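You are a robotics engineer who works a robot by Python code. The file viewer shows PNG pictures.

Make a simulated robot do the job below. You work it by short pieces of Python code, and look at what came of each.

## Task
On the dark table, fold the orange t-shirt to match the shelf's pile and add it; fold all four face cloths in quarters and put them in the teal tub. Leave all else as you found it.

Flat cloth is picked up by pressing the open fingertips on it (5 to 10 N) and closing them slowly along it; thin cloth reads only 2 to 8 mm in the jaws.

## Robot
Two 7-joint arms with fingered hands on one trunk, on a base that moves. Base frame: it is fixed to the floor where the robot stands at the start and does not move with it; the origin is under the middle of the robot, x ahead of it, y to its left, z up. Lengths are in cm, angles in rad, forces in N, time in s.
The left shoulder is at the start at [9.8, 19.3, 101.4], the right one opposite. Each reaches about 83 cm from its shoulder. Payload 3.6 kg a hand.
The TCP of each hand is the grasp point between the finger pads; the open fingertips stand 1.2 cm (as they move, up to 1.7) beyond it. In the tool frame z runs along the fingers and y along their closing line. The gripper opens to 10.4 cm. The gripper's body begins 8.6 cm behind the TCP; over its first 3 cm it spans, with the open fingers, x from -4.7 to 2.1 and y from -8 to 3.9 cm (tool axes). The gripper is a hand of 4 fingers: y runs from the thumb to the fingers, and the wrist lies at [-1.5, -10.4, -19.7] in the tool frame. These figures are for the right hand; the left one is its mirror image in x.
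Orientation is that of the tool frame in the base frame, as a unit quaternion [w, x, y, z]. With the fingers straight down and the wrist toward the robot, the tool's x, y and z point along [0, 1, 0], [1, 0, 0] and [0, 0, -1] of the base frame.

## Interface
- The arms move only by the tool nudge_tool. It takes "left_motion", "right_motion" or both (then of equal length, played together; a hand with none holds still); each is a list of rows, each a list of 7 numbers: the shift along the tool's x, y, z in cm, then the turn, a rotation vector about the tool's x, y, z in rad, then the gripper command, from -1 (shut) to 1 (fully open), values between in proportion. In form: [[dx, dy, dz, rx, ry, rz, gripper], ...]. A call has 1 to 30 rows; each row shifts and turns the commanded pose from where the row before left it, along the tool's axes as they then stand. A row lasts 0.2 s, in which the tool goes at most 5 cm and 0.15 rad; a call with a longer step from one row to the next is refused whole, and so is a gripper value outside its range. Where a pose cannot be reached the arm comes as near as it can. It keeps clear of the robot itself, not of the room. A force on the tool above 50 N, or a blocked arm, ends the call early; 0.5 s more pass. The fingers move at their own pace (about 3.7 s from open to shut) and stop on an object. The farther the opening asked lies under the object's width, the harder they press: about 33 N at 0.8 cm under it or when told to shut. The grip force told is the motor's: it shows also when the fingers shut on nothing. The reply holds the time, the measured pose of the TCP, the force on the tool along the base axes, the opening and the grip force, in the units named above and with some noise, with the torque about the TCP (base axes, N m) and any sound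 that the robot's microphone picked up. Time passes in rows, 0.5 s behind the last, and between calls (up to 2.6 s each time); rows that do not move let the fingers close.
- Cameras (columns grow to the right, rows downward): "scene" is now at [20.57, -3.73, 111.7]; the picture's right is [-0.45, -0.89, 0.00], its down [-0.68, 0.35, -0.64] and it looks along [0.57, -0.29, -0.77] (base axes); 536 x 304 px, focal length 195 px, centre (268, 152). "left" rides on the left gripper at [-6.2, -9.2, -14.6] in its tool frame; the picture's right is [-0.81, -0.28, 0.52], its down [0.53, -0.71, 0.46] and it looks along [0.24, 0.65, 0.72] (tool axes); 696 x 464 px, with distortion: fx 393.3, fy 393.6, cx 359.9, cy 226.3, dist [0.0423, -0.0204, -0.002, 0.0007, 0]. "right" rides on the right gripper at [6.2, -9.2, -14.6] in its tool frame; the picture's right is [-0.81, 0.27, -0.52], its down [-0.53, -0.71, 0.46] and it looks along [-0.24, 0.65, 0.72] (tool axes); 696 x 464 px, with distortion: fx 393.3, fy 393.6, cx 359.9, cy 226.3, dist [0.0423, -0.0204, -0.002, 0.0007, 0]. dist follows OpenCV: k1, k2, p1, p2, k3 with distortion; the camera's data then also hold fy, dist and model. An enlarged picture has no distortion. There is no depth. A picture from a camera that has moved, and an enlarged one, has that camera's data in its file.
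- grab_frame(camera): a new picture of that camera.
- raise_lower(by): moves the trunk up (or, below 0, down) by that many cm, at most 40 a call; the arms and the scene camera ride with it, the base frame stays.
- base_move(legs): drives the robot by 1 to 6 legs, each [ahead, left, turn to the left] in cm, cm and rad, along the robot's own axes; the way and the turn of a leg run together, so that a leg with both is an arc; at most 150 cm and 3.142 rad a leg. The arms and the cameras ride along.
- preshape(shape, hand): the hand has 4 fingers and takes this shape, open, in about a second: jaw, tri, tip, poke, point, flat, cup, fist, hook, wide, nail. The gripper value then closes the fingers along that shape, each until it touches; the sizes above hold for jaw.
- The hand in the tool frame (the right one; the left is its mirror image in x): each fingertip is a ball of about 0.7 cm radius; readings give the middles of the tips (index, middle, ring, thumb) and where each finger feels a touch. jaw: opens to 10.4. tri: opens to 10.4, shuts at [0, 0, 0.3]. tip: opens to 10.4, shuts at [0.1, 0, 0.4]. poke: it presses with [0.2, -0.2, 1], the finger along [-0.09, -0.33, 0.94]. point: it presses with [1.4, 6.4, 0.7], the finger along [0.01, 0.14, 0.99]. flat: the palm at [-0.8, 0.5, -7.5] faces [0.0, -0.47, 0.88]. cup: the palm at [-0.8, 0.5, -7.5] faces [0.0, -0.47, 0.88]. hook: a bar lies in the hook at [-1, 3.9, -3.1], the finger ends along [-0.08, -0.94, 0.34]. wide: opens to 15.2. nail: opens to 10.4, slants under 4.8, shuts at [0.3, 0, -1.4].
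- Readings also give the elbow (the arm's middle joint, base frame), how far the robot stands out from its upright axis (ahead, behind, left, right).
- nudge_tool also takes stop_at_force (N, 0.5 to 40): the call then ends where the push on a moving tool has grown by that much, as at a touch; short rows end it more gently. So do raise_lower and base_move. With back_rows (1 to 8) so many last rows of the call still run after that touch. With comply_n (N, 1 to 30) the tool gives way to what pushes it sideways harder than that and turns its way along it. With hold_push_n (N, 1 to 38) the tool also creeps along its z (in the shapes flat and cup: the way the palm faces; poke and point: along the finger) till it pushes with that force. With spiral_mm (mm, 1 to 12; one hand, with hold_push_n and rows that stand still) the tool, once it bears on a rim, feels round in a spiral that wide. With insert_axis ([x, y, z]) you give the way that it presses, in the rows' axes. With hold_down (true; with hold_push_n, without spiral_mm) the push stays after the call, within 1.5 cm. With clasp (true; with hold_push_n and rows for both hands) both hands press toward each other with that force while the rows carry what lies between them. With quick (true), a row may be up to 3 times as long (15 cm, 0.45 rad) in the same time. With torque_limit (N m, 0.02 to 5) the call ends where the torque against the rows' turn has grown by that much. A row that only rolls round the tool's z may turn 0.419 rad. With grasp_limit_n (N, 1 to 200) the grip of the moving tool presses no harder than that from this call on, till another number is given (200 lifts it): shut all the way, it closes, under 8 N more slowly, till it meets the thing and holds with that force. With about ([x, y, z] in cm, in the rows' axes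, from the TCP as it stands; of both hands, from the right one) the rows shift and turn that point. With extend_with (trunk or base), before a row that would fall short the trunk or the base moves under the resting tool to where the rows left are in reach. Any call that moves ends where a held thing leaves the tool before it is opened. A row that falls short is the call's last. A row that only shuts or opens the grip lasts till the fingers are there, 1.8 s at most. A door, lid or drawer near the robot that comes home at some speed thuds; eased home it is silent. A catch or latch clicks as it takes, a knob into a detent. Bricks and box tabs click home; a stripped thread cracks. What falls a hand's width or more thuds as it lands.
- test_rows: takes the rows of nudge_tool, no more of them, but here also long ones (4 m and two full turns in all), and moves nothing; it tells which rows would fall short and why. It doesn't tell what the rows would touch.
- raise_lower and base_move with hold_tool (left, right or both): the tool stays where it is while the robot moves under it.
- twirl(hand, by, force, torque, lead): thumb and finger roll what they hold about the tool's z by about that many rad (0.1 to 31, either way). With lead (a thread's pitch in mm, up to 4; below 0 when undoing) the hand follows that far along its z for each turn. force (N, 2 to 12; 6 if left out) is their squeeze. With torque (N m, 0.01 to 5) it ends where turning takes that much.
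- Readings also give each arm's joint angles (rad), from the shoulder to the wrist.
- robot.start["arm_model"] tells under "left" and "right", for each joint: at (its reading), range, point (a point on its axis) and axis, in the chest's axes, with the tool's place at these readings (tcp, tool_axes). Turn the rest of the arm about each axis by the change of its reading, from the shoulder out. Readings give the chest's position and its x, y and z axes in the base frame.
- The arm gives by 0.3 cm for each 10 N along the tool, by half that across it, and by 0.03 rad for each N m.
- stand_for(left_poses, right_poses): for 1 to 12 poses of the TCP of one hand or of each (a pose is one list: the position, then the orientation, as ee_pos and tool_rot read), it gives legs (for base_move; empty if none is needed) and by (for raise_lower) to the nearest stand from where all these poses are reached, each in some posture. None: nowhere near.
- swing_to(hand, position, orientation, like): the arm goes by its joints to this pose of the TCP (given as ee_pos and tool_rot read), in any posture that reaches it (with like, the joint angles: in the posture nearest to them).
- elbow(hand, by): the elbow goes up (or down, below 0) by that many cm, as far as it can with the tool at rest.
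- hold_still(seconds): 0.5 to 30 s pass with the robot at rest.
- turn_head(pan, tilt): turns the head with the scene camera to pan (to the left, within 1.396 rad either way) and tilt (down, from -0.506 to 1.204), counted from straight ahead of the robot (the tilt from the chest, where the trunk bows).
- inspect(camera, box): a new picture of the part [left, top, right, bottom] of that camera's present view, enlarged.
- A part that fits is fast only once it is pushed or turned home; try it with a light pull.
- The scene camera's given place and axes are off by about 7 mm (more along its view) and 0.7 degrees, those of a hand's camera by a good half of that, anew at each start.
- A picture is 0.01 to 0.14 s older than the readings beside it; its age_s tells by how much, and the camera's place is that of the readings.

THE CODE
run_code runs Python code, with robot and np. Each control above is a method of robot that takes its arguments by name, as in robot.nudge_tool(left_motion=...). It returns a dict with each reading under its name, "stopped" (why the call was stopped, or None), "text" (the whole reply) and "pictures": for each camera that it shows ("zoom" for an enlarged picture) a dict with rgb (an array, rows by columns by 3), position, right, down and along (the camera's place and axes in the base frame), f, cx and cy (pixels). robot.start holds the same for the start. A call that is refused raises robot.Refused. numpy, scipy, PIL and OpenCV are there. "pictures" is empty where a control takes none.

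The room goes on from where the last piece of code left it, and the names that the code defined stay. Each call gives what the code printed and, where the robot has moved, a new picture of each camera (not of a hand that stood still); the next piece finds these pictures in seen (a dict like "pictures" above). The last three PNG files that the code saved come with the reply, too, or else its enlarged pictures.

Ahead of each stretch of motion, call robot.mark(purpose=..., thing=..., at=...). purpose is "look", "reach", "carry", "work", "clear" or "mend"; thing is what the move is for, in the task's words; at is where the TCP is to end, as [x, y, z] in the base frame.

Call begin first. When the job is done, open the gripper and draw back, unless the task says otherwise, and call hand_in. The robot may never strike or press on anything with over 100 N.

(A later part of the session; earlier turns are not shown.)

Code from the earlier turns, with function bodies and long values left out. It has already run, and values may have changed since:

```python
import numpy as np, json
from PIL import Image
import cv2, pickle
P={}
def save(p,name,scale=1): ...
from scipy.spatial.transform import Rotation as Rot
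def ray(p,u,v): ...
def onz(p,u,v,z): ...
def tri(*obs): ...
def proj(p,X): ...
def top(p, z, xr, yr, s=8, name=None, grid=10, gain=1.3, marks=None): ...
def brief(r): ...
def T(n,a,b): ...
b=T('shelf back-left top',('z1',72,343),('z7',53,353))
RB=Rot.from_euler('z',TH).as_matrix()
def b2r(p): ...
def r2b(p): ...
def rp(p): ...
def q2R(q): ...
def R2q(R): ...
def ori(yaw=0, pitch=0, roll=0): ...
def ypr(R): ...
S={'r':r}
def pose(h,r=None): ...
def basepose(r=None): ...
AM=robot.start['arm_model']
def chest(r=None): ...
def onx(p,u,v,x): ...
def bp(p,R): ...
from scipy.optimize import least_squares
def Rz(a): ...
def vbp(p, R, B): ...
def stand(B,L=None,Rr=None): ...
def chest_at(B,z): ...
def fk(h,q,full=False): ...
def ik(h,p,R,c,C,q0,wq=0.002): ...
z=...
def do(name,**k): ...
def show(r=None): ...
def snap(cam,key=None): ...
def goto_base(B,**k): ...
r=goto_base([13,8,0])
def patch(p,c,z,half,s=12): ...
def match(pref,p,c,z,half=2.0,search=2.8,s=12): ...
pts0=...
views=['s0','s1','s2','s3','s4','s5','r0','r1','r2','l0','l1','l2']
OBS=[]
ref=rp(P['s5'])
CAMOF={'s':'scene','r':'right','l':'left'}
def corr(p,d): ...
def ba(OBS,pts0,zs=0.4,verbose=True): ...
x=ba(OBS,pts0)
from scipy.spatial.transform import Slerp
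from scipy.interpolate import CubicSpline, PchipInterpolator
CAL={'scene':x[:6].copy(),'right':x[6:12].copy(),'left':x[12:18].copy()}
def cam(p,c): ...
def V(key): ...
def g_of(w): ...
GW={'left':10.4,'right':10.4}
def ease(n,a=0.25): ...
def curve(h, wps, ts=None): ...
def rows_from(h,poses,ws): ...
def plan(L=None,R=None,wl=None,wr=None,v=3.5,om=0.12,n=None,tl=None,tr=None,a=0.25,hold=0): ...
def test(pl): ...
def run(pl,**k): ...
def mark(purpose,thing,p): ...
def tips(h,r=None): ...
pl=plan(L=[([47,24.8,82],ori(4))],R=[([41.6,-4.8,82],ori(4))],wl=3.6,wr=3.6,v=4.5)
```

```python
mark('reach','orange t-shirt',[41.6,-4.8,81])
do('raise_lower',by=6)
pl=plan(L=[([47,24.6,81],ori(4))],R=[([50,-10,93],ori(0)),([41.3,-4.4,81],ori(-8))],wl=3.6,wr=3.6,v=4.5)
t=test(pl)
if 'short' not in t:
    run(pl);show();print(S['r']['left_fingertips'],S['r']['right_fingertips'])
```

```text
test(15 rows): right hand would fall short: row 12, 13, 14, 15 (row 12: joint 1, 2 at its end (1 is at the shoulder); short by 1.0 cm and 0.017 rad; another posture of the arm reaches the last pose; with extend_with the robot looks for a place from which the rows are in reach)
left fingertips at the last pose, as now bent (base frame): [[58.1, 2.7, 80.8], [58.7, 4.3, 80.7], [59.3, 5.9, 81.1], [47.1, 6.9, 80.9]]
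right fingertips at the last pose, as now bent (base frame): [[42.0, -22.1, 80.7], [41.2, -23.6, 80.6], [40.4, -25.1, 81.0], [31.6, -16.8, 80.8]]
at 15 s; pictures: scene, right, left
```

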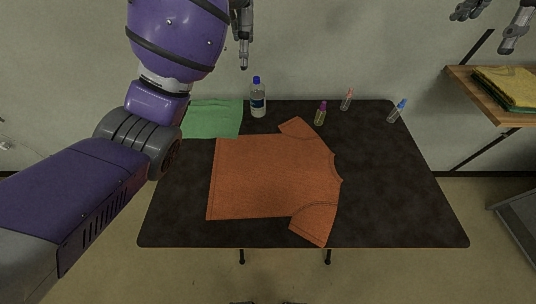

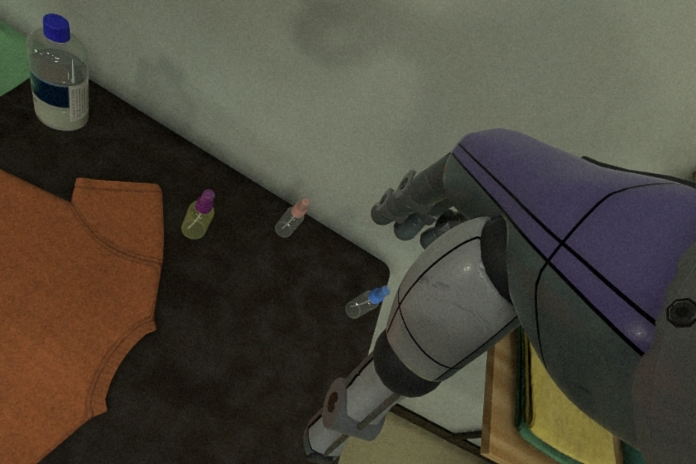

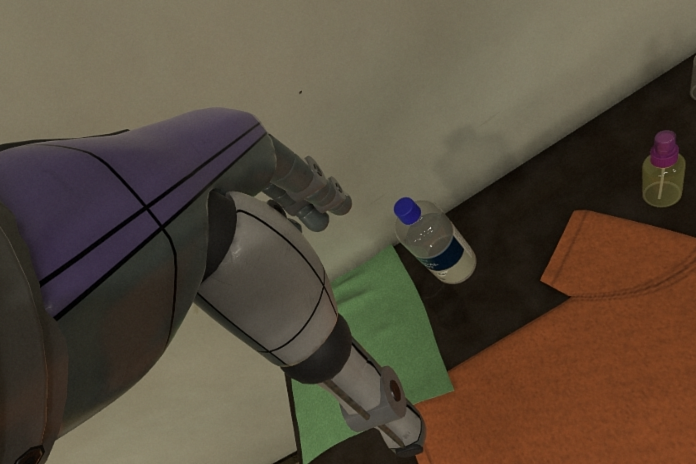

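```python
show()
rng=np.random.default_rng(0)
def postures(h,p,R,cC=None,n=40,tol=0.1):
    c,C=cC or chest();lo,hi=np.array(AM[h]['range']).T;out=[]
    for k in range(n):
        q0=lo+(hi-lo)*rng.uniform(0.15,0.85,7)
        q,ep,er,pts=ik(h,p,R,c,C,q0,wq=0.001)
        if ep<tol and er<0.5 and not any(np.abs(q-o[0]).max()<0.2 for o in out): out.append((q,np.minimum(q-lo,hi-q).min(),pts[3]))
    return sorted(out,key=lambda o:o[2][2])
for q,m,e in postures('right',[41.3,-4.4,81],ori(-8)): print(q.round(2),round(m,2),e.round(0))
print()
for q,m,e in postures('left',[47,24.6,81],ori(4)): print(q.round(2),round(m,2),e.round(0))
```

```text
L [ 70.94  13.41 112.79] ypr [-0.1  0.  -0.2] F [0.2 0.3 0.3] w 10.37 g 0.0 q [ 1.35  0.05 -0.46  1.63  0.22 -1.94  0.5 ]
R [ 61.41 -25.56 121.07] ypr [ 0.1 -0.3  0.1] F [0.1 0.3 0. ] w 10.37 g 0.0 q [ 0.07  2.08  0.42  1.87  1.74 -0.97  0.57]
t 15.5 base [12.659  8.134  0.004] chest [ 15.5   8.1 126.2] out [66.0, 26.0, 26.0, 54.0]
[-0.16  0.27 -0.43  2.34 -0.37 -1.27  0.66] 0.18 [  6. -18.  97.]
[-0.06  0.44 -0.56  2.34  2.79  1.34 -2.28] 0.07 [  9. -23.  98.]
[-0.05  0.46 -0.58  2.34 -0.35 -1.35  0.88] 0.18 [  9. -24.  98.]
[-0.26 -0.01 -0.26  2.34 -0.36 -1.15  0.34] 0.18 [  2. -10.  98.]
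[ 0.12  0.64 -0.79  2.34  2.83  1.43 -2.02] 0.03 [ 14. -28.  99.]
[-0.31 -0.31 -0.11  2.34 -0.32 -1.04  0.01] 0.1 [  2.  -1. 100.]
[ 0.28  0.74 -0.97  2.34 -0.27 -1.48  1.29] 0.18 [ 18. -30. 101.]
[ 0.71  0.85 -1.45  2.34 -0.17 -1.55  1.62] 0.18 [ 26. -33. 105.]
[ 1.    0.85 -1.76  2.34 -0.11 -1.58  1.82] 0.18 [ 31. -33. 107.]

[-0.06  0.07 -0.12  2.24 -0.11 -1.22  0.21] 0.27 [ 8. 29. 96.]
[-0.07 -0.16  0.02  2.24 -0.11 -1.19 -0.05] 0.24 [ 8. 22. 96.]
[ 0.01  0.39 -0.32  2.24 -0.09 -1.25  0.58] 0.27 [11. 38. 97.]
[-0.06 -0.37  0.14  2.24 -0.11 -1.16 -0.29] 0.03 [ 9. 16. 97.]
[ 0.11  0.6  -0.5   2.24 -0.07 -1.27  0.84] 0.27 [14. 44. 99.]
[ 0.25  0.75 -0.69  2.24 -0.05 -1.28  1.04] 0.27 [ 18.  47. 101.]
[ 0.41  0.87 -0.9   2.24 -0.03 -1.29  1.22] 0.27 [ 21.  50. 104.]
[ 0.61  0.94 -1.14  2.24 -0.02 -1.3   1.38] 0.27 [ 24.  51. 106.]
[ 0.82  0.98 -1.39  2.24  0.   -1.3   1.52] 0.27 [ 27.  52. 108.]
[ 1.08  0.99 -1.68  2.24  0.02 -1.3   1.68] 0.27 [ 30.  52. 111.]
at 15 s; pictures: none, as the robot has not moved
```

```python
def swing(h,p,R,like=None):
    k=dict(hand=h,position=[float(v) for v in r2b(p)],orientation=R2q(RB@R))
    if like is not None: k['like']=[float(v) for v in like]
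    return do('swing_to',**k)
c,C=chest()
q,ep,er,pts=ik('right',[45,-8,87],ori(-4),c,C,[0.4,0.8,-1.05,2.3,-0.25,-1.5,1.35]);print(q,ep,er,pts[3])
swing('right',[45,-8,87],ori(-4),q);show()
pl=plan(L=[([47,24.6,80],ori(4))],R=[([41.3,-4.4,80],ori(-8))],wl=3.6,wr=3.6,v=4.5)
t=test(pl)
if 'short' not in t:
    run(pl);show();print(S['r']['left_fingertips'],S['r']['right_fingertips'])
```

```text
[ 0.492  0.947 -0.937  2.466  0.039 -1.481  1.268] 1.90128473137404e-05 0.0 [ 22.461 -35.087 105.944]
L [ 70.9   13.41 112.91] ypr [-0.1 -0.  -0.3] F [-0.1  0.1  0. ] w 10.37 g 0.0 q [ 1.35  0.05 -0.46  1.63  0.22 -1.94  0.5 ]
R [45.   -7.94 87.04] ypr [-4.  -0.3  0. ] F [0.2 0.1 0. ] w 10.37 g 0.0 q [ 0.46  0.93 -0.9   2.46  0.04 -1.48  1.24]
t 18.1 base [12.659  8.134  0.004] chest [ 15.4   8.1 126.3] out [66.0, 26.0, 26.0, 50.0]
test(12 rows): every row is in reach
left fingertips at the last pose, as now bent (base frame): [[58.2, 2.8, 79.7], [58.8, 4.3, 79.6], [59.4, 5.9, 80.0], [47.2, 7.0, 79.8]]
right fingertips at the last pose, as now bent (base frame): [[41.9, -22.1, 79.7], [41.2, -23.6, 79.6], [40.3, -25.1, 80.0], [31.5, -16.7, 79.7]]
L [46.99 24.59 79.98] ypr [ 3.8  0.1 -0.2] F [0.1 0.2 0. ] w 3.61 g 0.1 q [ 0.19  0.7  -0.64  2.21 -0.07 -1.24  0.99]
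R [41.35 -4.46 80.01] ypr [-7.6  0.1 -0.1] F [0.1 0.1 0.2] w 3.51 g 0.1 q [ 0.32  0.76 -1.03  2.3  -0.27 -1.45  1.34]
t 20.9 base [12.659  8.134  0.004] chest [ 15.4   8.1 126.3] out [40.0, 26.0, 46.0, 46.0]
  >> left joints allow a turn about the tool's z of: [4.887, -1.396]
  >> right joints allow a turn about the tool's z of: [1.047, -5.411]
[[-0.59, 2.55, 0.41], [1.12, 2.42, 0.36], [2.72, 2.59, 0.0], [0.02, -2.57, 0.37]] [[0.63, 2.5, 0.39], [-1.13, 2.48, 0.35], [-2.64, 2.58, 0.02], [0.05, -2.6, 0.28]]
at 21 s; pictures: scene, right, left
```

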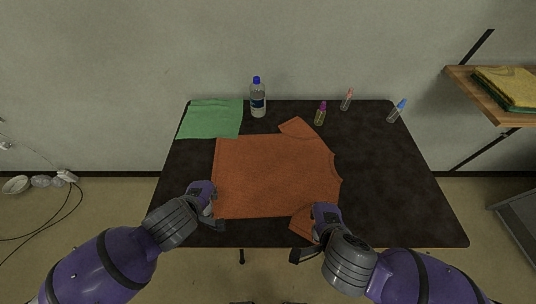

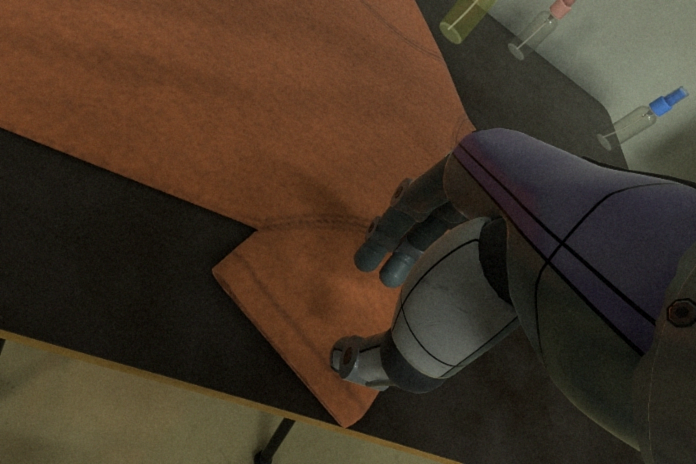

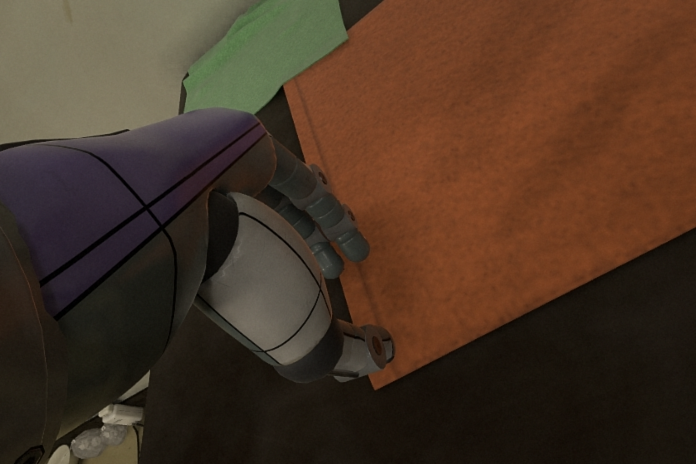

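```python
P['s6']=seen['scene'];P['l3']=seen['left'];P['r3']=seen['right']
a=top(V('l3'),75.3,(36,60),(14,36),22,grid=2,marks=tips('left'),gain=1.6)
b=top(V('r3'),75.3,(32,56),(-14,8),22,grid=2,marks=tips('right'),gain=1.6)
Image.fromarray(np.hstack([a,b])).save('t0.png')
print('hem',tri((V('l3'),375,390),(V('s5'),*[o[2:] for o in OBS if o[0]=='s5' and o[1]==0][0])),onz(V('l3'),375,390,75.3))
print(onz(V('r3'),211,271,75.3),onz(V('r3'),344,428,75.3))
for t_ in tips('left'): print(proj(V('l3'),t_))
for t_ in tips('right'): print(proj(V('r3'),t_))
z=robot.inspect(camera='right',box=[180,200,440,440])['pictures']['zoom'];save(z,'z.png',1.3)
```

```text
Traceback (most recent call last):
  File "code22", line 3, in <module>
    a=top(V('l3'),75.3,(36,60),(14,36),22,grid=2,marks=tips('left'),gain=1.6)
  File "code6", line 43, in top
    for m in (marks or []):
              ^^^^^^^^^^^
ValueError: The truth value of an array with more than one element is ambiguous. Use a.any() or a.all()
at 21 s; pictures: none, as the robot has not moved
```

```python
a=top(V('l3'),75.3,(36,60),(14,36),22,grid=2,marks=list(tips('left')),gain=1.6)
b=top(V('r3'),75.3,(32,56),(-14,8),22,grid=2,marks=list(tips('right')),gain=1.6)
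Image.fromarray(np.hstack([a,b])).save('t0.png')
print('hem',tri((V('l3'),375,390),(V('s5'),*[o[2:] for o in OBS if o[0]=='s5' and o[1]==0][0])),onz(V('l3'),375,390,75.3))
print(onz(V('r3'),211,271,75.3),onz(V('r3'),344,428,75.3))
for t_ in tips('left'): print(proj(V('l3'),t_))
for t_ in tips('right'): print(proj(V('r3'),t_))
z=robot.inspect(camera='right',box=[180,200,440,440])['pictures']['zoom'];save(z,'z.png',1.3)
```

```text
hem (array([44.  , 26.66, 76.18]), [0.09, 0.09]) [44.37  27.051 75.3  ]
[41.939  2.263 75.3  ] [36.685 -6.849 75.3  ]
(array(355.71), array(250.991))
(array(328.927), array(269.962))
(array(299.707), array(280.592))
(array(376.631), array(349.797))
(array(365.101), array(255.17))
(array(392.366), array(271.906))
(array(418.79), array(282.108))
(array(346.762), array(349.762))
at 21 s; pictures: t0.png, z.png
```

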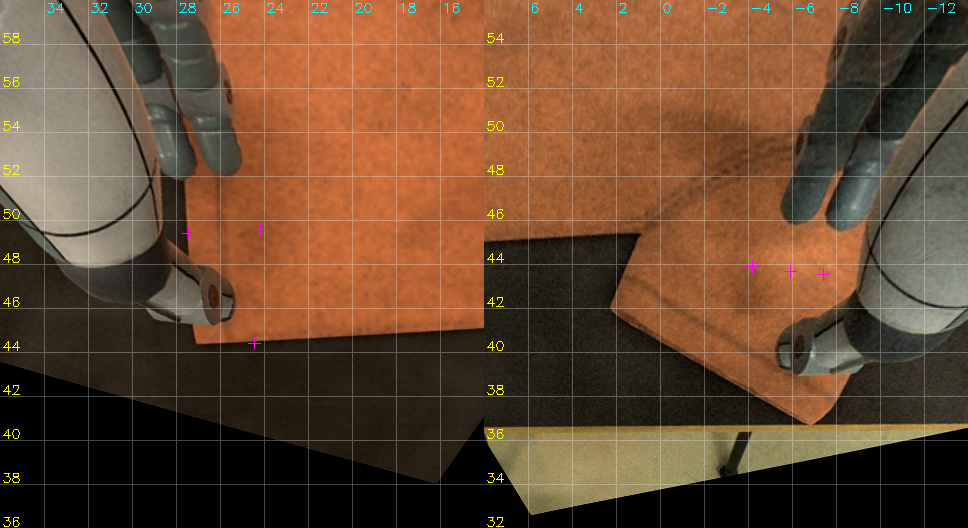

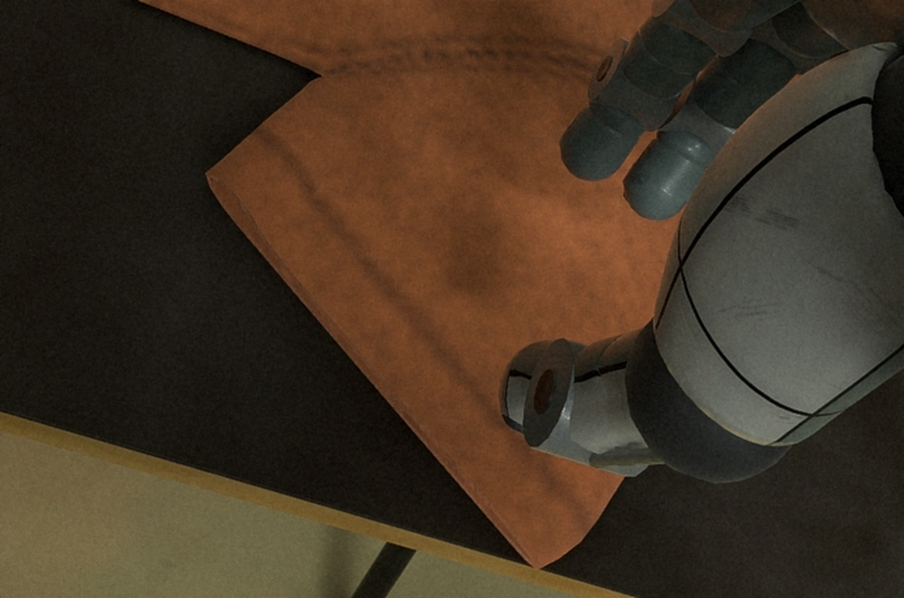

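```python
def still(hs,n,w=None,**k):
    r=do('nudge_tool',**{h+'_motion':[[0,0,0,0,0,0,g_of(GW[h] if w is None else w)]]*n for h in hs},**k)
    if w is not None:
        for h in hs: GW[h]=w
    return r
def pinch(keep,F=6,pre=4,step=0.5,wend=0.7,extra=3,**k):
    # keep: {hand: +1 fingers stay, -1 thumb stays, 0 both move}
    rows={};w0=max(GW[h] for h in keep);n=int(np.ceil((w0-1.2)/step))
    for h,s in keep.items():
        w=GW[h];rr=[[0,0,0,0,0,0,g_of(w)]]*pre;st=(w-1.2)/n
        for i in range(n):
            w-=st;rr=rr+[[0,s*st/2,0,0,0,0,g_of(w)]]
        rr=rr+[[0,s*(1.2-wend)/2,0,0,0,0,-1]]+[[0,0,0,0,0,0,-1]]*extra
        rows[h+'_motion']=rr;GW[h]=0
    return do('nudge_tool',**rows,hold_push_n=F,**k)
mark('reach','orange t-shirt',[41.3,-5.15,76.3])
run(plan(L=[([47.7,24.9,76.9],ori(4))],R=[([41.3,-5.15,76.9],ori(-8))],v=1.5));show()
r=pinch({'left':0,'right':0},F=6,pre=5);show();print(r['left_fingertips'],r['right_fingertips'])
```

```text
L [47.7  24.99 76.87] ypr [4.3 0.  0.4] F [-0.1  0.2  0. ] w 3.61 g 0.0 q [ 0.2   0.67 -0.65  2.09 -0.11 -1.16  1.  ]
R [41.3  -5.14 76.82] ypr [-8.1  0.1 -0.1] F [0.1 0.1 0. ] w 3.51 g 0.1 q [ 0.31  0.77 -1.05  2.2  -0.3  -1.35  1.4 ]
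t 22.0 base [12.65   8.131  0.004] chest [ 15.5   8.1 126.2] out [41.0, 26.0, 45.0, 46.0]
  >> left joints allow a turn about the tool's z of: [4.887, -1.745]
  >> right joints allow a turn about the tool's z of: [1.222, -1.571]
STOPPED: stopped in row 13 (left hand): the held thing left the tool; the commanded pose is now the measured one
L [47.81 24.89 76.36] ypr [4.3 0.6 0.3] F [0.6 0.2 3.6] w 0.0 g 0.1 q [ 0.19  0.66 -0.65  2.07 -0.13 -1.14  1.  ]
R [41.33 -5.18 76.25] ypr [-8.1  0.5  0.1] F [0.1 0.7 2.6] w 0.39 g 33.0 q [ 0.3   0.76 -1.05  2.18 -0.32 -1.33  1.4 ]
t 26.9 base [12.659  8.134  0.004] chest [ 15.5   8.1 126.2] out [40.0, 26.0, 45.0, 46.0]
  >> left_mean force: [0.07, 0.08, 4.91]
  >> right_mean force: [0.0, -0.06, 4.94]
  >> left joints allow a turn about the tool's z of: [4.887, -1.92]
  >> right joints allow a turn about the tool's z of: [1.396, -1.571]
  >> stopped in row 13 (left hand): the held thing left the tool; the commanded pose is now the measured one
[[-0.56, 0.88, 0.38], [1.04, 0.52, 0.36], [2.67, 0.1, 0.08], [-0.01, -0.15, 0.19]] [[0.66, 1.07, 0.43], [-1.22, 0.71, 0.25], [-2.67, 0.59, 0.02], [0.09, -0.06, -0.02]]
at 27 s; pictures: scene, right, left
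```

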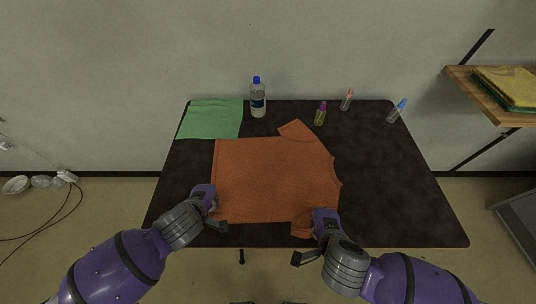

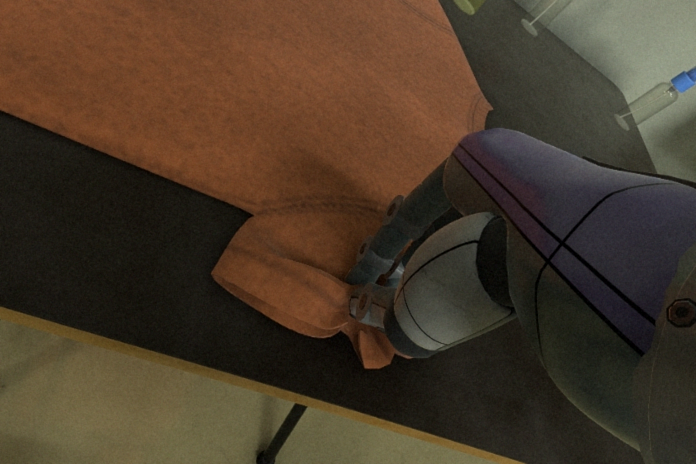

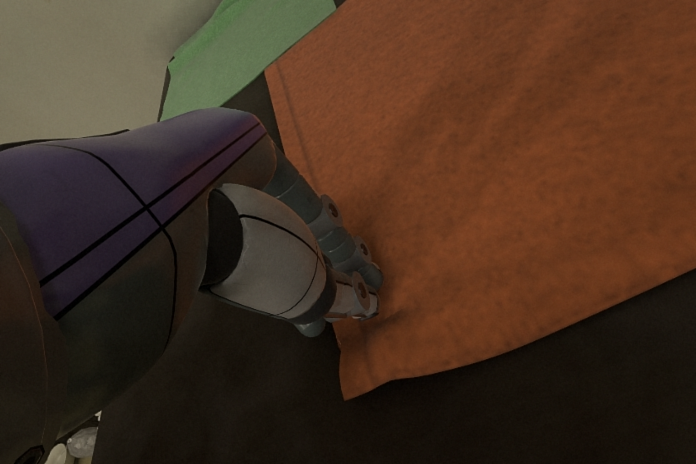

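```python
P['l4']=seen['left'];P['r4']=seen['right']
z=robot.inspect(camera='left',box=[270,230,480,420])['pictures']['zoom'];save(z,'z1.png',1.3)
z=robot.inspect(camera='right',box=[200,200,450,400])['pictures']['zoom'];save(z,'z2.png',1.3)
a=top(V('l4'),75.3,(36,60),(14,36),22,grid=2,marks=list(tips('left')),gain=1.6)
b=top(V('r4'),75.3,(32,56),(-14,8),22,grid=2,marks=list(tips('right')),gain=1.6)
Image.fromarray(np.hstack([a,b])).save('t0.png')
print(r['text'])
```

```text
t: 26.9
left_ee_pos: [53.66, 5.06, 76.36]
left_tool_rot: [0.003, 0.808, 0.589, 0.005]
left_contact_force: [0.6, 0.0, 3.6]
left_mean force: [0.07, 0.08, 4.91]
left_ft_torque: [-0.03, -0.04, 0.0]
left_width: 0.0
left_grip_force: 0.1
left_shape: jaw
left_fingertips: [[-0.56, 0.88, 0.38], [1.04, 0.52, 0.36], [2.67, 0.1, 0.08], [-0.01, -0.15, 0.19]]
left_joint angles: [0.192, 0.66, -0.648, 2.073, -0.127, -1.136, 1.0]
left_elbow: [32.0, 35.7, 99.7]
right_ee_pos: [36.34, -20.36, 76.25]
right_tool_rot: [0.003, 0.867, 0.498, 0.003]
right_contact_force: [0.4, 0.6, 2.6]
right_mean force: [0.0, -0.06, 4.94]
right_ft_torque: [-0.02, 0.0, 0.01]
right_width: 0.39
right_grip_force: 33.0
right_shape: jaw
right_fingertips: [[0.66, 1.07, 0.43], [-1.22, 0.71, 0.25], [-2.67, 0.59, 0.02], [0.09, -0.06, -0.02]]
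right_joint angles: [0.304, 0.763, -1.052, 2.178, -0.316, -1.332, 1.405]
right_elbow: [5.3, -35.4, 101.2]
left joints allow a turn about the tool's z of: [4.887, -1.92]
right joints allow a turn about the tool's z of: [1.396, -1.571]
trunk travel left (down, up): [-48.1, 5.6]
robot x, y, heading: [14.79, 2.77, -0.382]
stands out: [40.0, 26.0, 45.0, 46.0]
chest position: [17.38, 1.72, 126.19]
chest axes: [[0.8775, -0.3554, -0.322], [0.3754, 0.9269, 0.0], [0.2985, -0.1209, 0.9467]]
head pan, tilt: [0.0, 0.948]
stopped in row 13 (left hand): the held thing left the tool; the commanded pose is now the measured one
at 30 s; pictures: z1.png, z2.png, t0.png
```

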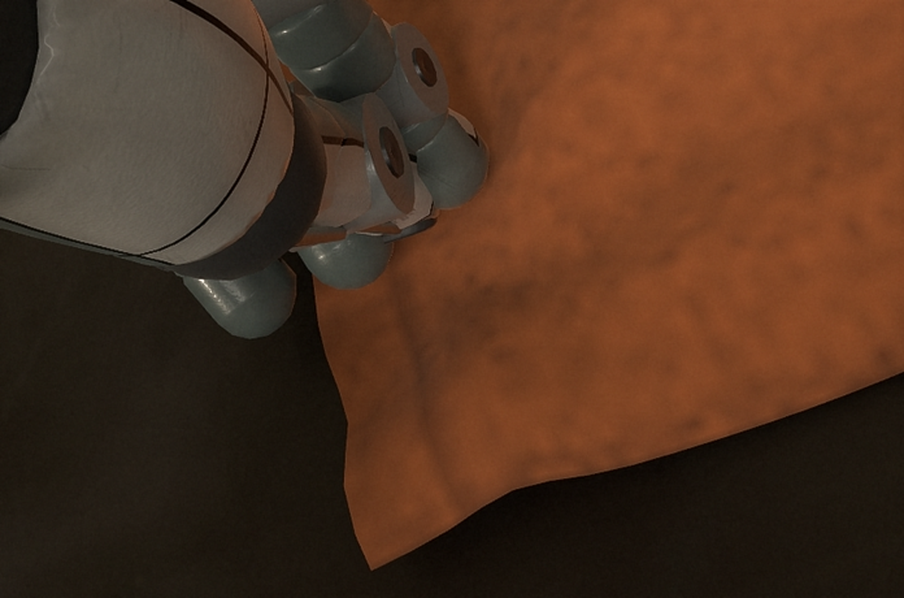

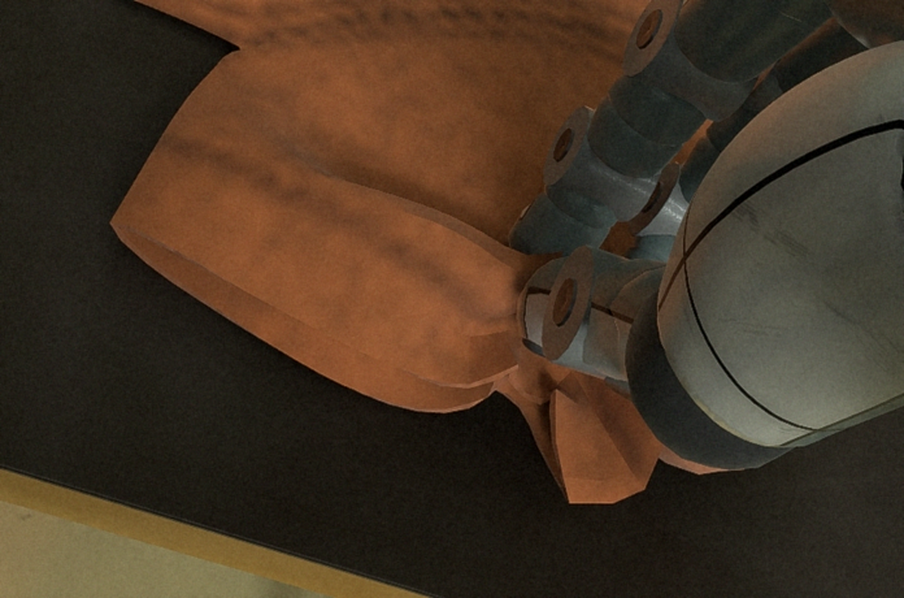

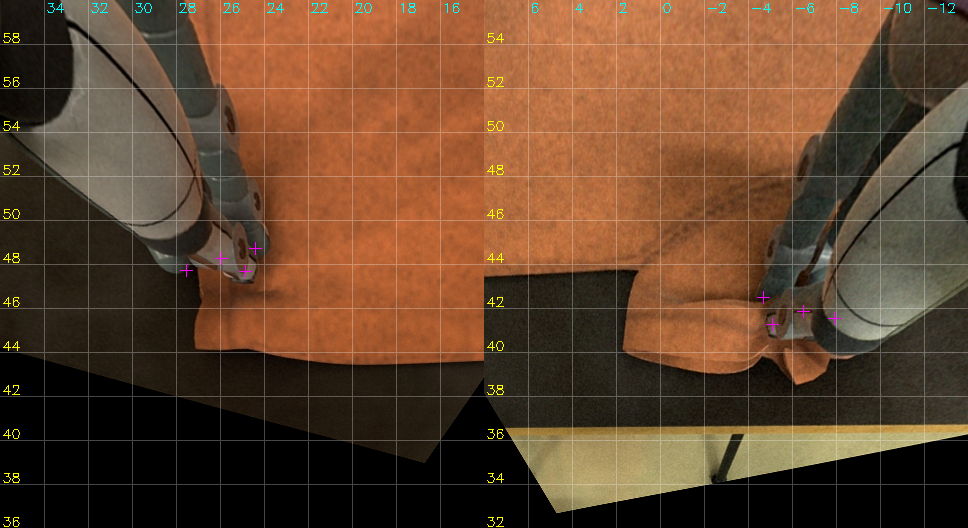

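```python
mark('mend','orange t-shirt',[47.6,24.2,76.3])
run(plan(L=[([47.7,24.6,77.9],ori(4,1))],n=2,wl=0.0))
run(plan(L=[([47.6,24.2,77.7],ori(4,2))],n=7,wl=5.4))
p=snap('left','l5');show();print(tips('left'))
top(V('l5'),75.3,(36,60),(14,36),22,'t0.png',grid=2,marks=list(tips('left')),gain=1.6);
```

```text
L [47.66 24.21 77.71] ypr [ 4.3  1.9 -0.3] F [0.  0.2 0. ] w 5.36 g 0.1 q [ 0.18  0.66 -0.64  2.12 -0.15 -1.16  1.  ]
R [41.34 -5.21 76.28] ypr [-8.1  0.5  0.1] F [-0.1 -0.1  3.6] w 0.29 g 33.3 q [ 0.3   0.76 -1.05  2.18 -0.32 -1.33  1.4 ]
t 33.6 base [12.65   8.131  0.004] chest [ 15.5   8.1 126.2] out [41.0, 26.0, 44.0, 46.0]
  >> left joints allow a turn about the tool's z of: [5.061, -1.396]
[[51.012 23.874 77.364]
 [51.111 25.596 77.424]
 [50.842 27.253 77.841]
 [44.206 23.954 77.273]]
at 34 s; pictures: scene, left, t0.png
```

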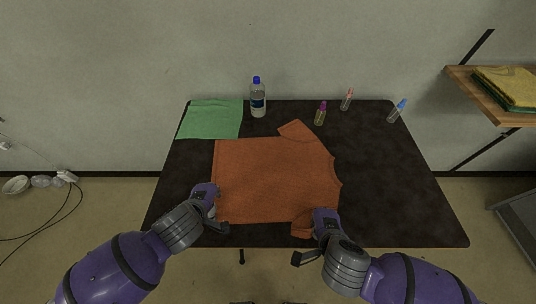

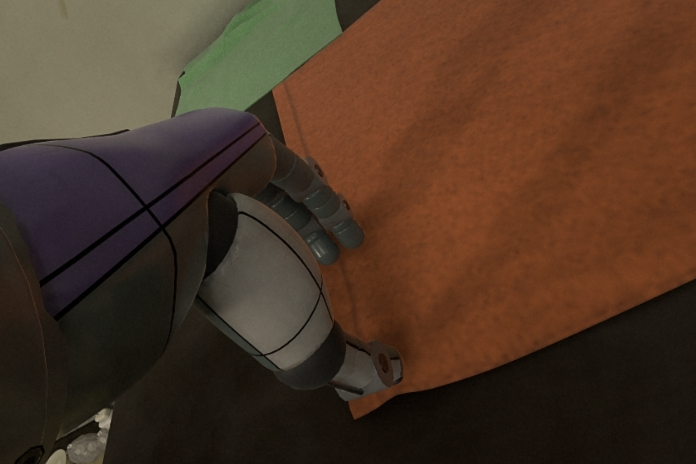

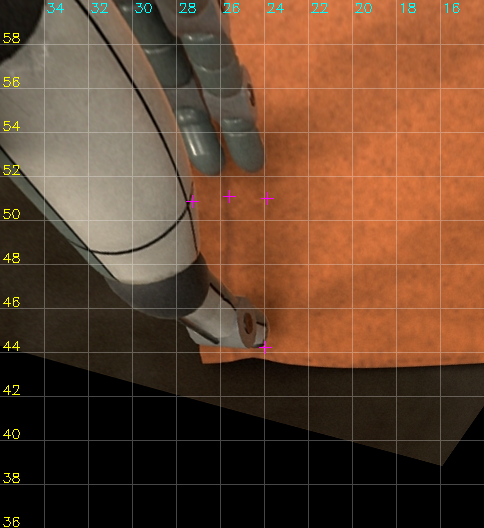

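```python
run(plan(L=[([47.6,24.2,76.7],ori(4,2))],n=2))
r=pinch({'left':0},F=8,pre=4,step=0.45,grasp_limit_n=18);show();print(r['left_fingertips'])
z=robot.inspect(camera='left',box=[270,230,480,420])['pictures']['zoom'];save(z,'z1.png',1.3)
```

```text
L [47.69 24.13 76.17] ypr [3.8 2.5 0. ] F [ 0.7 -0.4  8.6] w 1.07 g 17.7 q [ 0.17  0.64 -0.65  2.07 -0.19 -1.1   1.01]
R [41.33 -5.21 76.28] ypr [-8.1  0.5  0.1] F [ 0.2 -0.2  3.5] w 0.29 g 32.5 q [ 0.3   0.76 -1.05  2.18 -0.32 -1.33  1.4 ]
t 41.3 base [12.659  8.134  0.004] chest [ 15.4   8.1 126.2] out [40.0, 26.0, 44.0, 46.0]
  >> left_mean force: [0.59, -0.07, 7.51]
  >> right_mean force: [0.01, -0.1, 3.41]
  >> left joints allow a turn about the tool's z of: [5.061, -1.222]
[[-0.57, 1.14, 0.29], [1.04, 1.0, 0.32], [2.72, 0.91, -0.02], [-0.12, -0.42, -0.03]]
at 42 s; pictures: scene, left, z1.png
```

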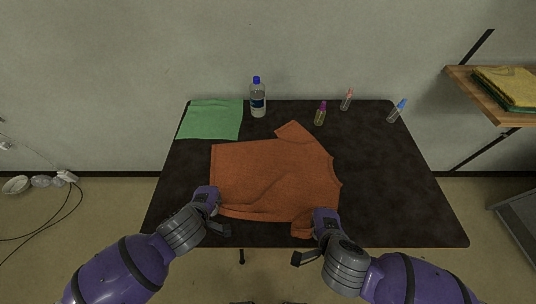

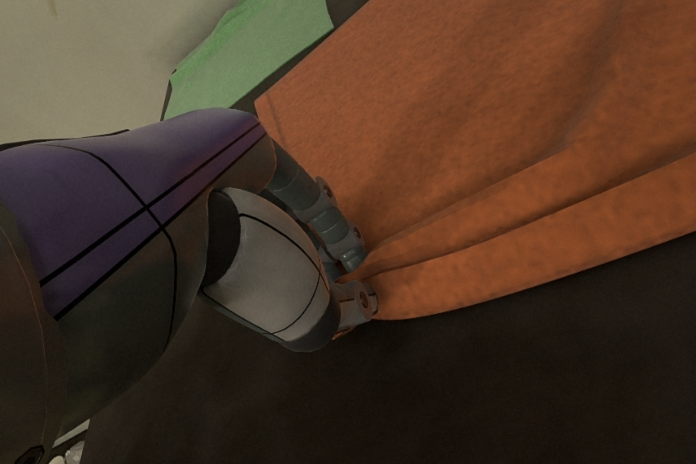

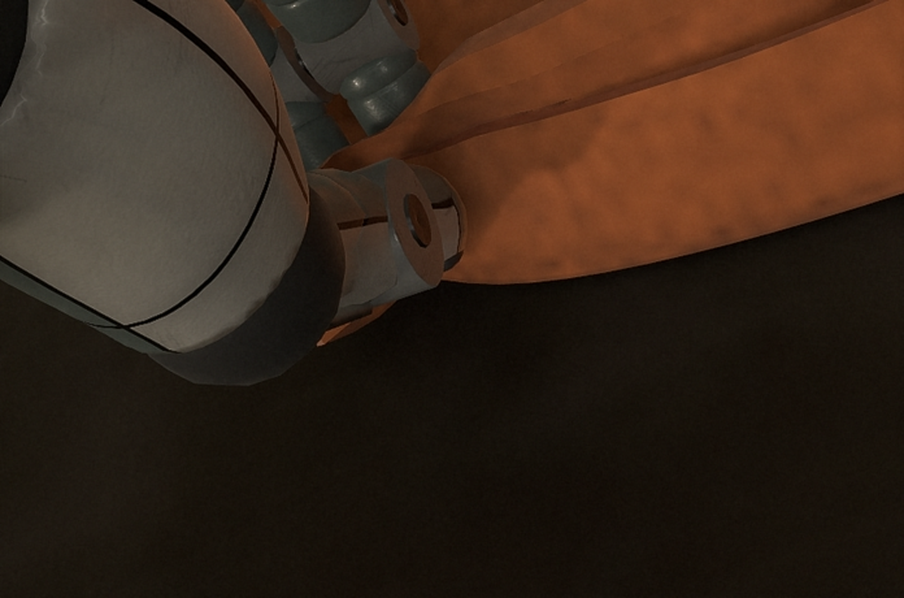

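```python
def zoomtop(c,z,xr,yr,s=12,name='t0.png',grid=5,gain=1.4,marks=None,key=None):
    p=cam(snap(c),c);C=np.array([[x,y,z] for x in xr for y in yr]);u,v=proj(p,C);H,W=p['rgb'].shape[:2]
    box=[int(max(0,u.min()-2)),int(max(0,v.min()-2)),int(min(W,u.max()+2)),int(min(H,v.max()+2))] if u.min()>-5000 else [0,0,W,H]
    zz=robot.inspect(camera=c,box=box)['pictures']['zoom'];zc=dict(zz)
    # same mounting error as the camera it is cut from
    raw=rp(snap(c));A=np.array([raw['right'],raw['down'],raw['along']]).T;A2=np.array([p['right'],p['down'],p['along']]).T;M=A2@np.linalg.inv(A)
    zc=rp(zz);zc['position']=zc['position']+p['position']-raw['position']
    for k in ('right','down','along'): zc[k]=M@zc[k]
    if key: P[key]=zc
    S['z']=zc
    return top(zc,z,xr,yr,s,name,grid,gain,marks)
zoomtop('scene',75.3,(35,95),(-25,35),14);
```

```text
at 42 s; pictures: t0.png
```

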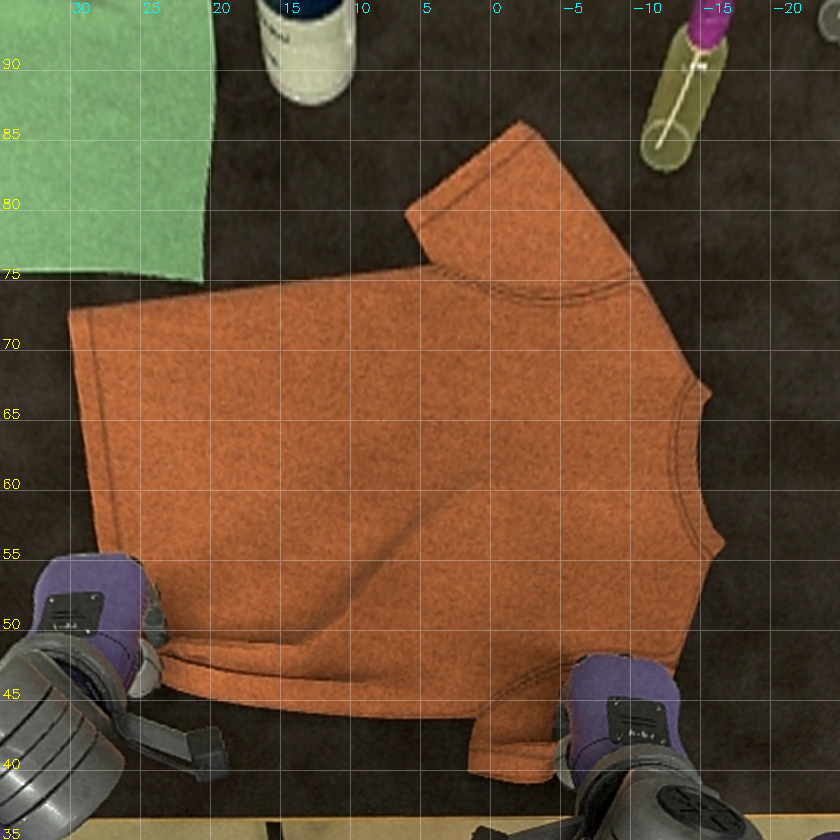

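```python
def slerp(Ra,Rb,s): return Ra@Rot.from_rotvec(Rot.from_matrix(Ra.T@Rb).as_rotvec()*s).as_matrix()
def arc(h,pend,Rend,zap,n=8,start=None):
    p0,Ra=start or pose(h);pend=np.asarray(pend,float);w=[]
    for i in range(1,n+1):
        t=i/n;s=(1-np.cos(np.pi*t))/2;s=0.75*s+0.25*t
        p=p0+(pend-p0)*s;p[2]+=(zap-(p0[2]+pend[2])/2)*np.sin(np.pi*t)
        w.append((p,slerp(Ra,Rend,t)))
    return w,np.arange(1,n+1)/n
wl,tl=arc('left',[51.2,24.5,78.8],ori(7,-35),80.3)
wr,tr=arc('right',[59.4,-3.1,78.8],ori(17,-35),84.5)
pl=plan(L=wl,R=wr,tl=tl,tr=tr,n=20)
t=test(pl)
if 'short' not in t:
    mark('work','orange t-shirt',[59.4,-3.1,78.8])
    run(pl);show()
    zoomtop('scene',75.5,(35,95),(-25,35),14)
```

```text
test(20 rows): every row is in reach
left fingertips at the last pose, as now bent (base frame): [[57.2, 2.7, 77.4], [57.6, 4.3, 77.5], [57.9, 5.9, 77.9], [56.2, 3.4, 78.6]]
right fingertips at the last pose, as now bent (base frame): [[54.6, -24.7, 77.7], [54.2, -26.4, 78.0], [54.0, -28.0, 78.4], [53.9, -25.1, 78.7]]
L [51.12 24.47 78.39] ypr [  6.9 -35.4   0.1] F [0.1 0.  0.1] w 0.49 g 17.8 q [ 0.65  0.48 -0.57  1.69  0.56 -1.68  0.68]
R [59.47 -3.04 78.58] ypr [ 17.  -35.1   0.1] F [-0.2  0.9 -1. ] w 0.26 g 33.1 q [ 1.05  0.35 -0.94  1.25  0.75 -1.49  0.37]
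t 45.9 base [12.659  8.134  0.004] chest [ 15.5   8.1 126.2] out [55.0, 26.0, 40.0, 36.0]
  >> left joints allow a turn about the tool's z of: [1.92, -1.92]
  >> right joints allow a turn about the tool's z of: [1.396, -1.047]
at 46 s; pictures: scene, right, left, t0.png
```

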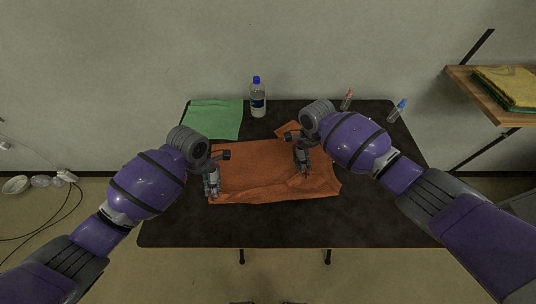

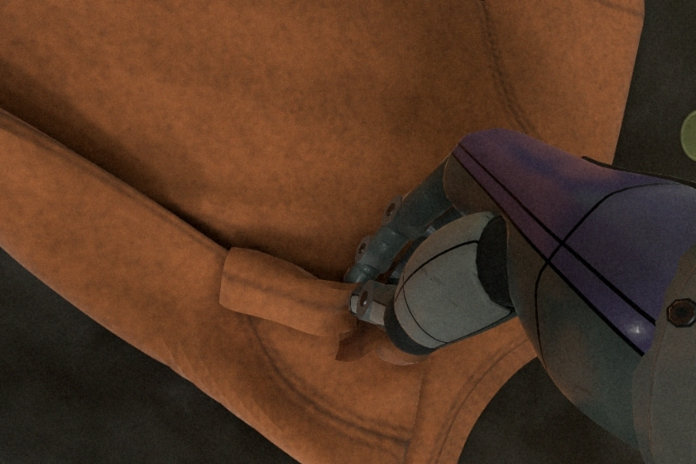

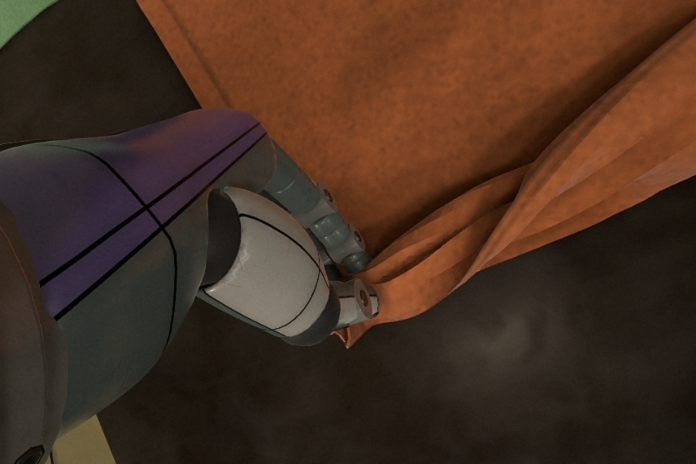

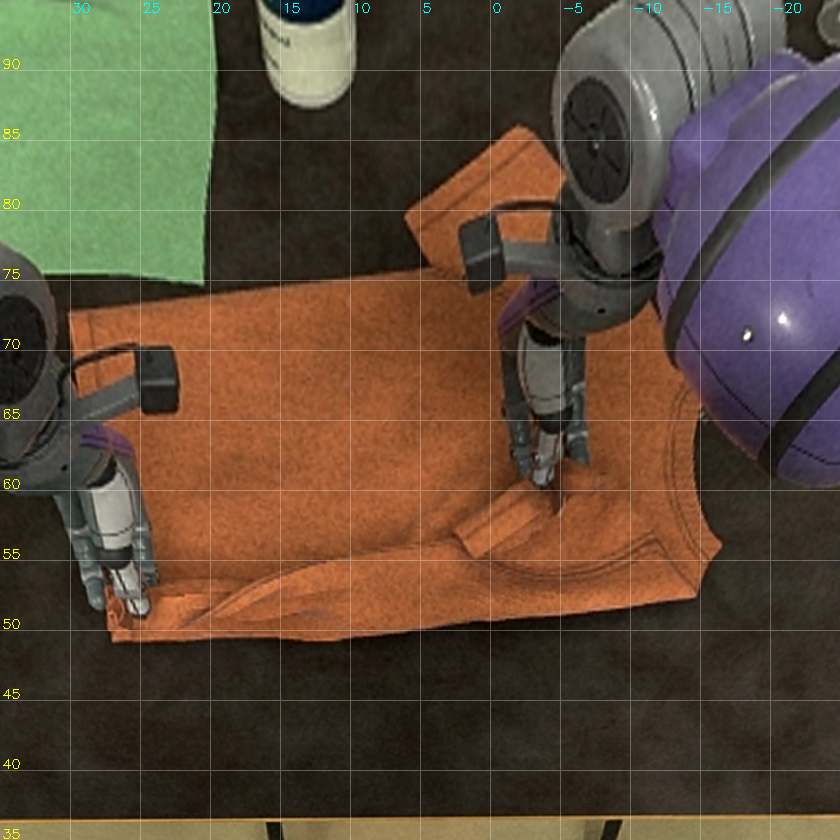

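```python
def sweep(h,d,w1,R1,n=9,rise=0,lead=2,anchor=-1,ztip=None):
    # open to w1 while the trailing tip (thumb: anchor -1, fingers: +1) goes by d
    p0,Ra=pose(h);w0=max(S['r'][h+'_width'],0.3);d=np.asarray(d,float)
    a0=p0+Ra@[0,anchor*(w0/2+0.7),0.3];poses=[];ws=[]
    for i in range(1,n+1):
        w=min(w1,w0+0.55*i);wa=min(w1,w0+0.55*max(0,i-0.5));s=max(0,(i-lead)/(n-lead));R=slerp(Ra,R1,s)
        a=a0+d*s;poses.append((a-R@[0,anchor*(wa/2+0.7),0.3],R));ws.append(w)
    return poses,ws
def extend(poses,ws,p,R,n,w=None):
    p0,Ra=poses[-1]
    for s in ease(n): poses.append((p0+(np.asarray(p,float)-p0)*s,slerp(Ra,R,s)));ws.append(ws[-1] if w is None else w)
    return poses,ws
def mk(**d): return {h:(rows_from(h,*v),v[1][-1]) for h,v in d.items()}
u=np.array([0.993,0.117,0])
L=sweep('left',u*3.5+[0,0,-0.6],4.0,ori(7,-15),n=10);Rr=sweep('right',u*3.5+[0,0,-0.6],4.0,ori(15,-15),n=10)
L=extend(*L,[62,27,84],ori(7,0),6);Rr=extend(*Rr,[69,-1,85],ori(10,0),6)
pl=mk(left=L,right=Rr);t=test(pl)
if 'short' not in t:
    mark('clear','orange t-shirt',[69,-1,85])
    run(pl);show()
    zoomtop('scene',75.5,(35,95),(-25,35),14)
```

```text
test(16 rows): every row is in reach
left fingertips at the last pose, as now bent (base frame): [[68.6, 1.0, 83.6], [68.8, 2.6, 83.7], [68.9, 4.2, 84.0], [67.1, 1.8, 83.8]]
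right fingertips at the last pose, as now bent (base frame): [[64.7, -26.5, 84.6], [64.0, -28.2, 84.9], [63.4, -29.7, 85.1], [63.6, -26.9, 85.1]]
L [62.   27.15 84.01] ypr [ 7.2 -0.   0.2] F [0.1 0.2 0.1] w 3.82 g 0.0 q [ 0.61  0.57 -0.56  1.86  0.2  -1.3   0.78]
R [68.97 -1.05 85.08] ypr [ 9.8 -0.1  0.2] F [-0.2  0.2 -0.3] w 3.98 g 0.1 q [ 0.98  0.45 -0.87  1.55  0.39 -1.15  0.64]
t 49.6 base [12.65   8.131  0.004] chest [ 15.5   8.1 126.2] out [62.0, 26.0, 42.0, 38.0]
  >> left joints allow a turn about the tool's z of: [3.491, -3.142]
  >> right joints allow a turn about the tool's z of: [1.92, -1.571]
at 50 s; pictures: scene, right, left, t0.png
```

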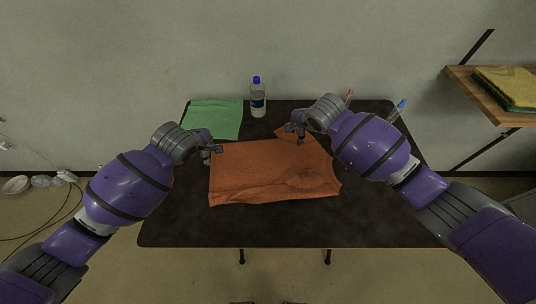

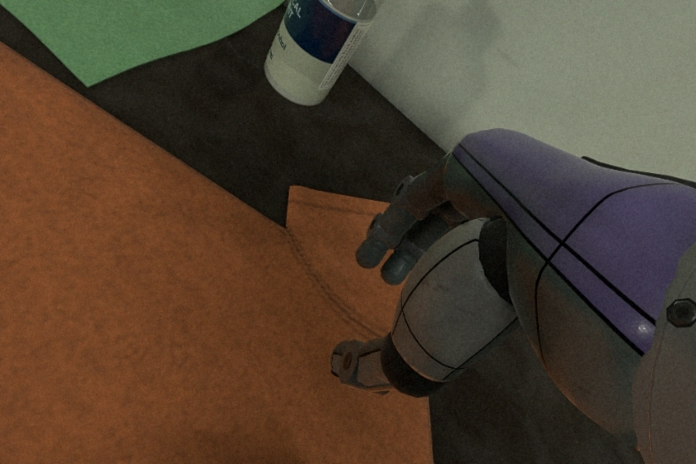

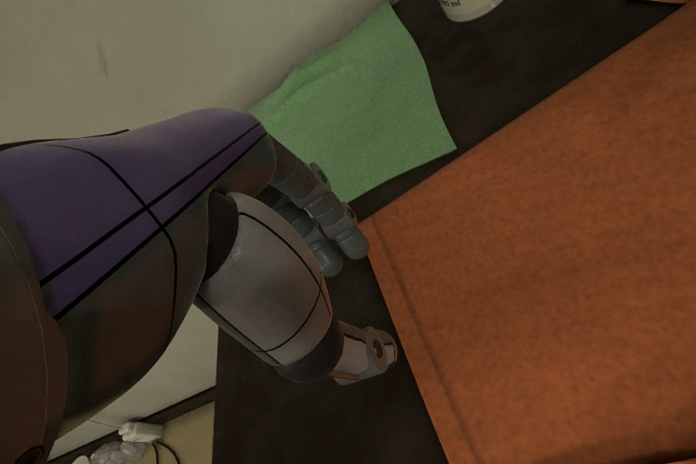

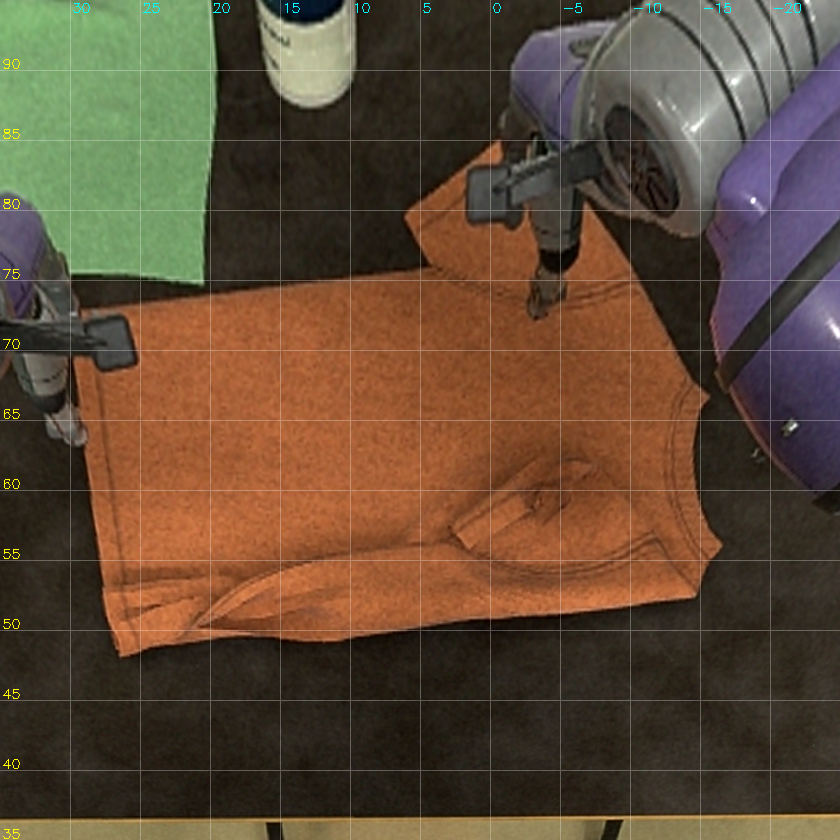

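```python
z=robot.inspect(camera='scene',box=[200,172,280,214])['pictures']['zoom'];save(z,'z1.png',2)
z=robot.inspect(camera='scene',box=[268,162,348,206])['pictures']['zoom'];save(z,'z2.png',2)
```

```text
at 50 s; pictures: z1.png, z2.png
```

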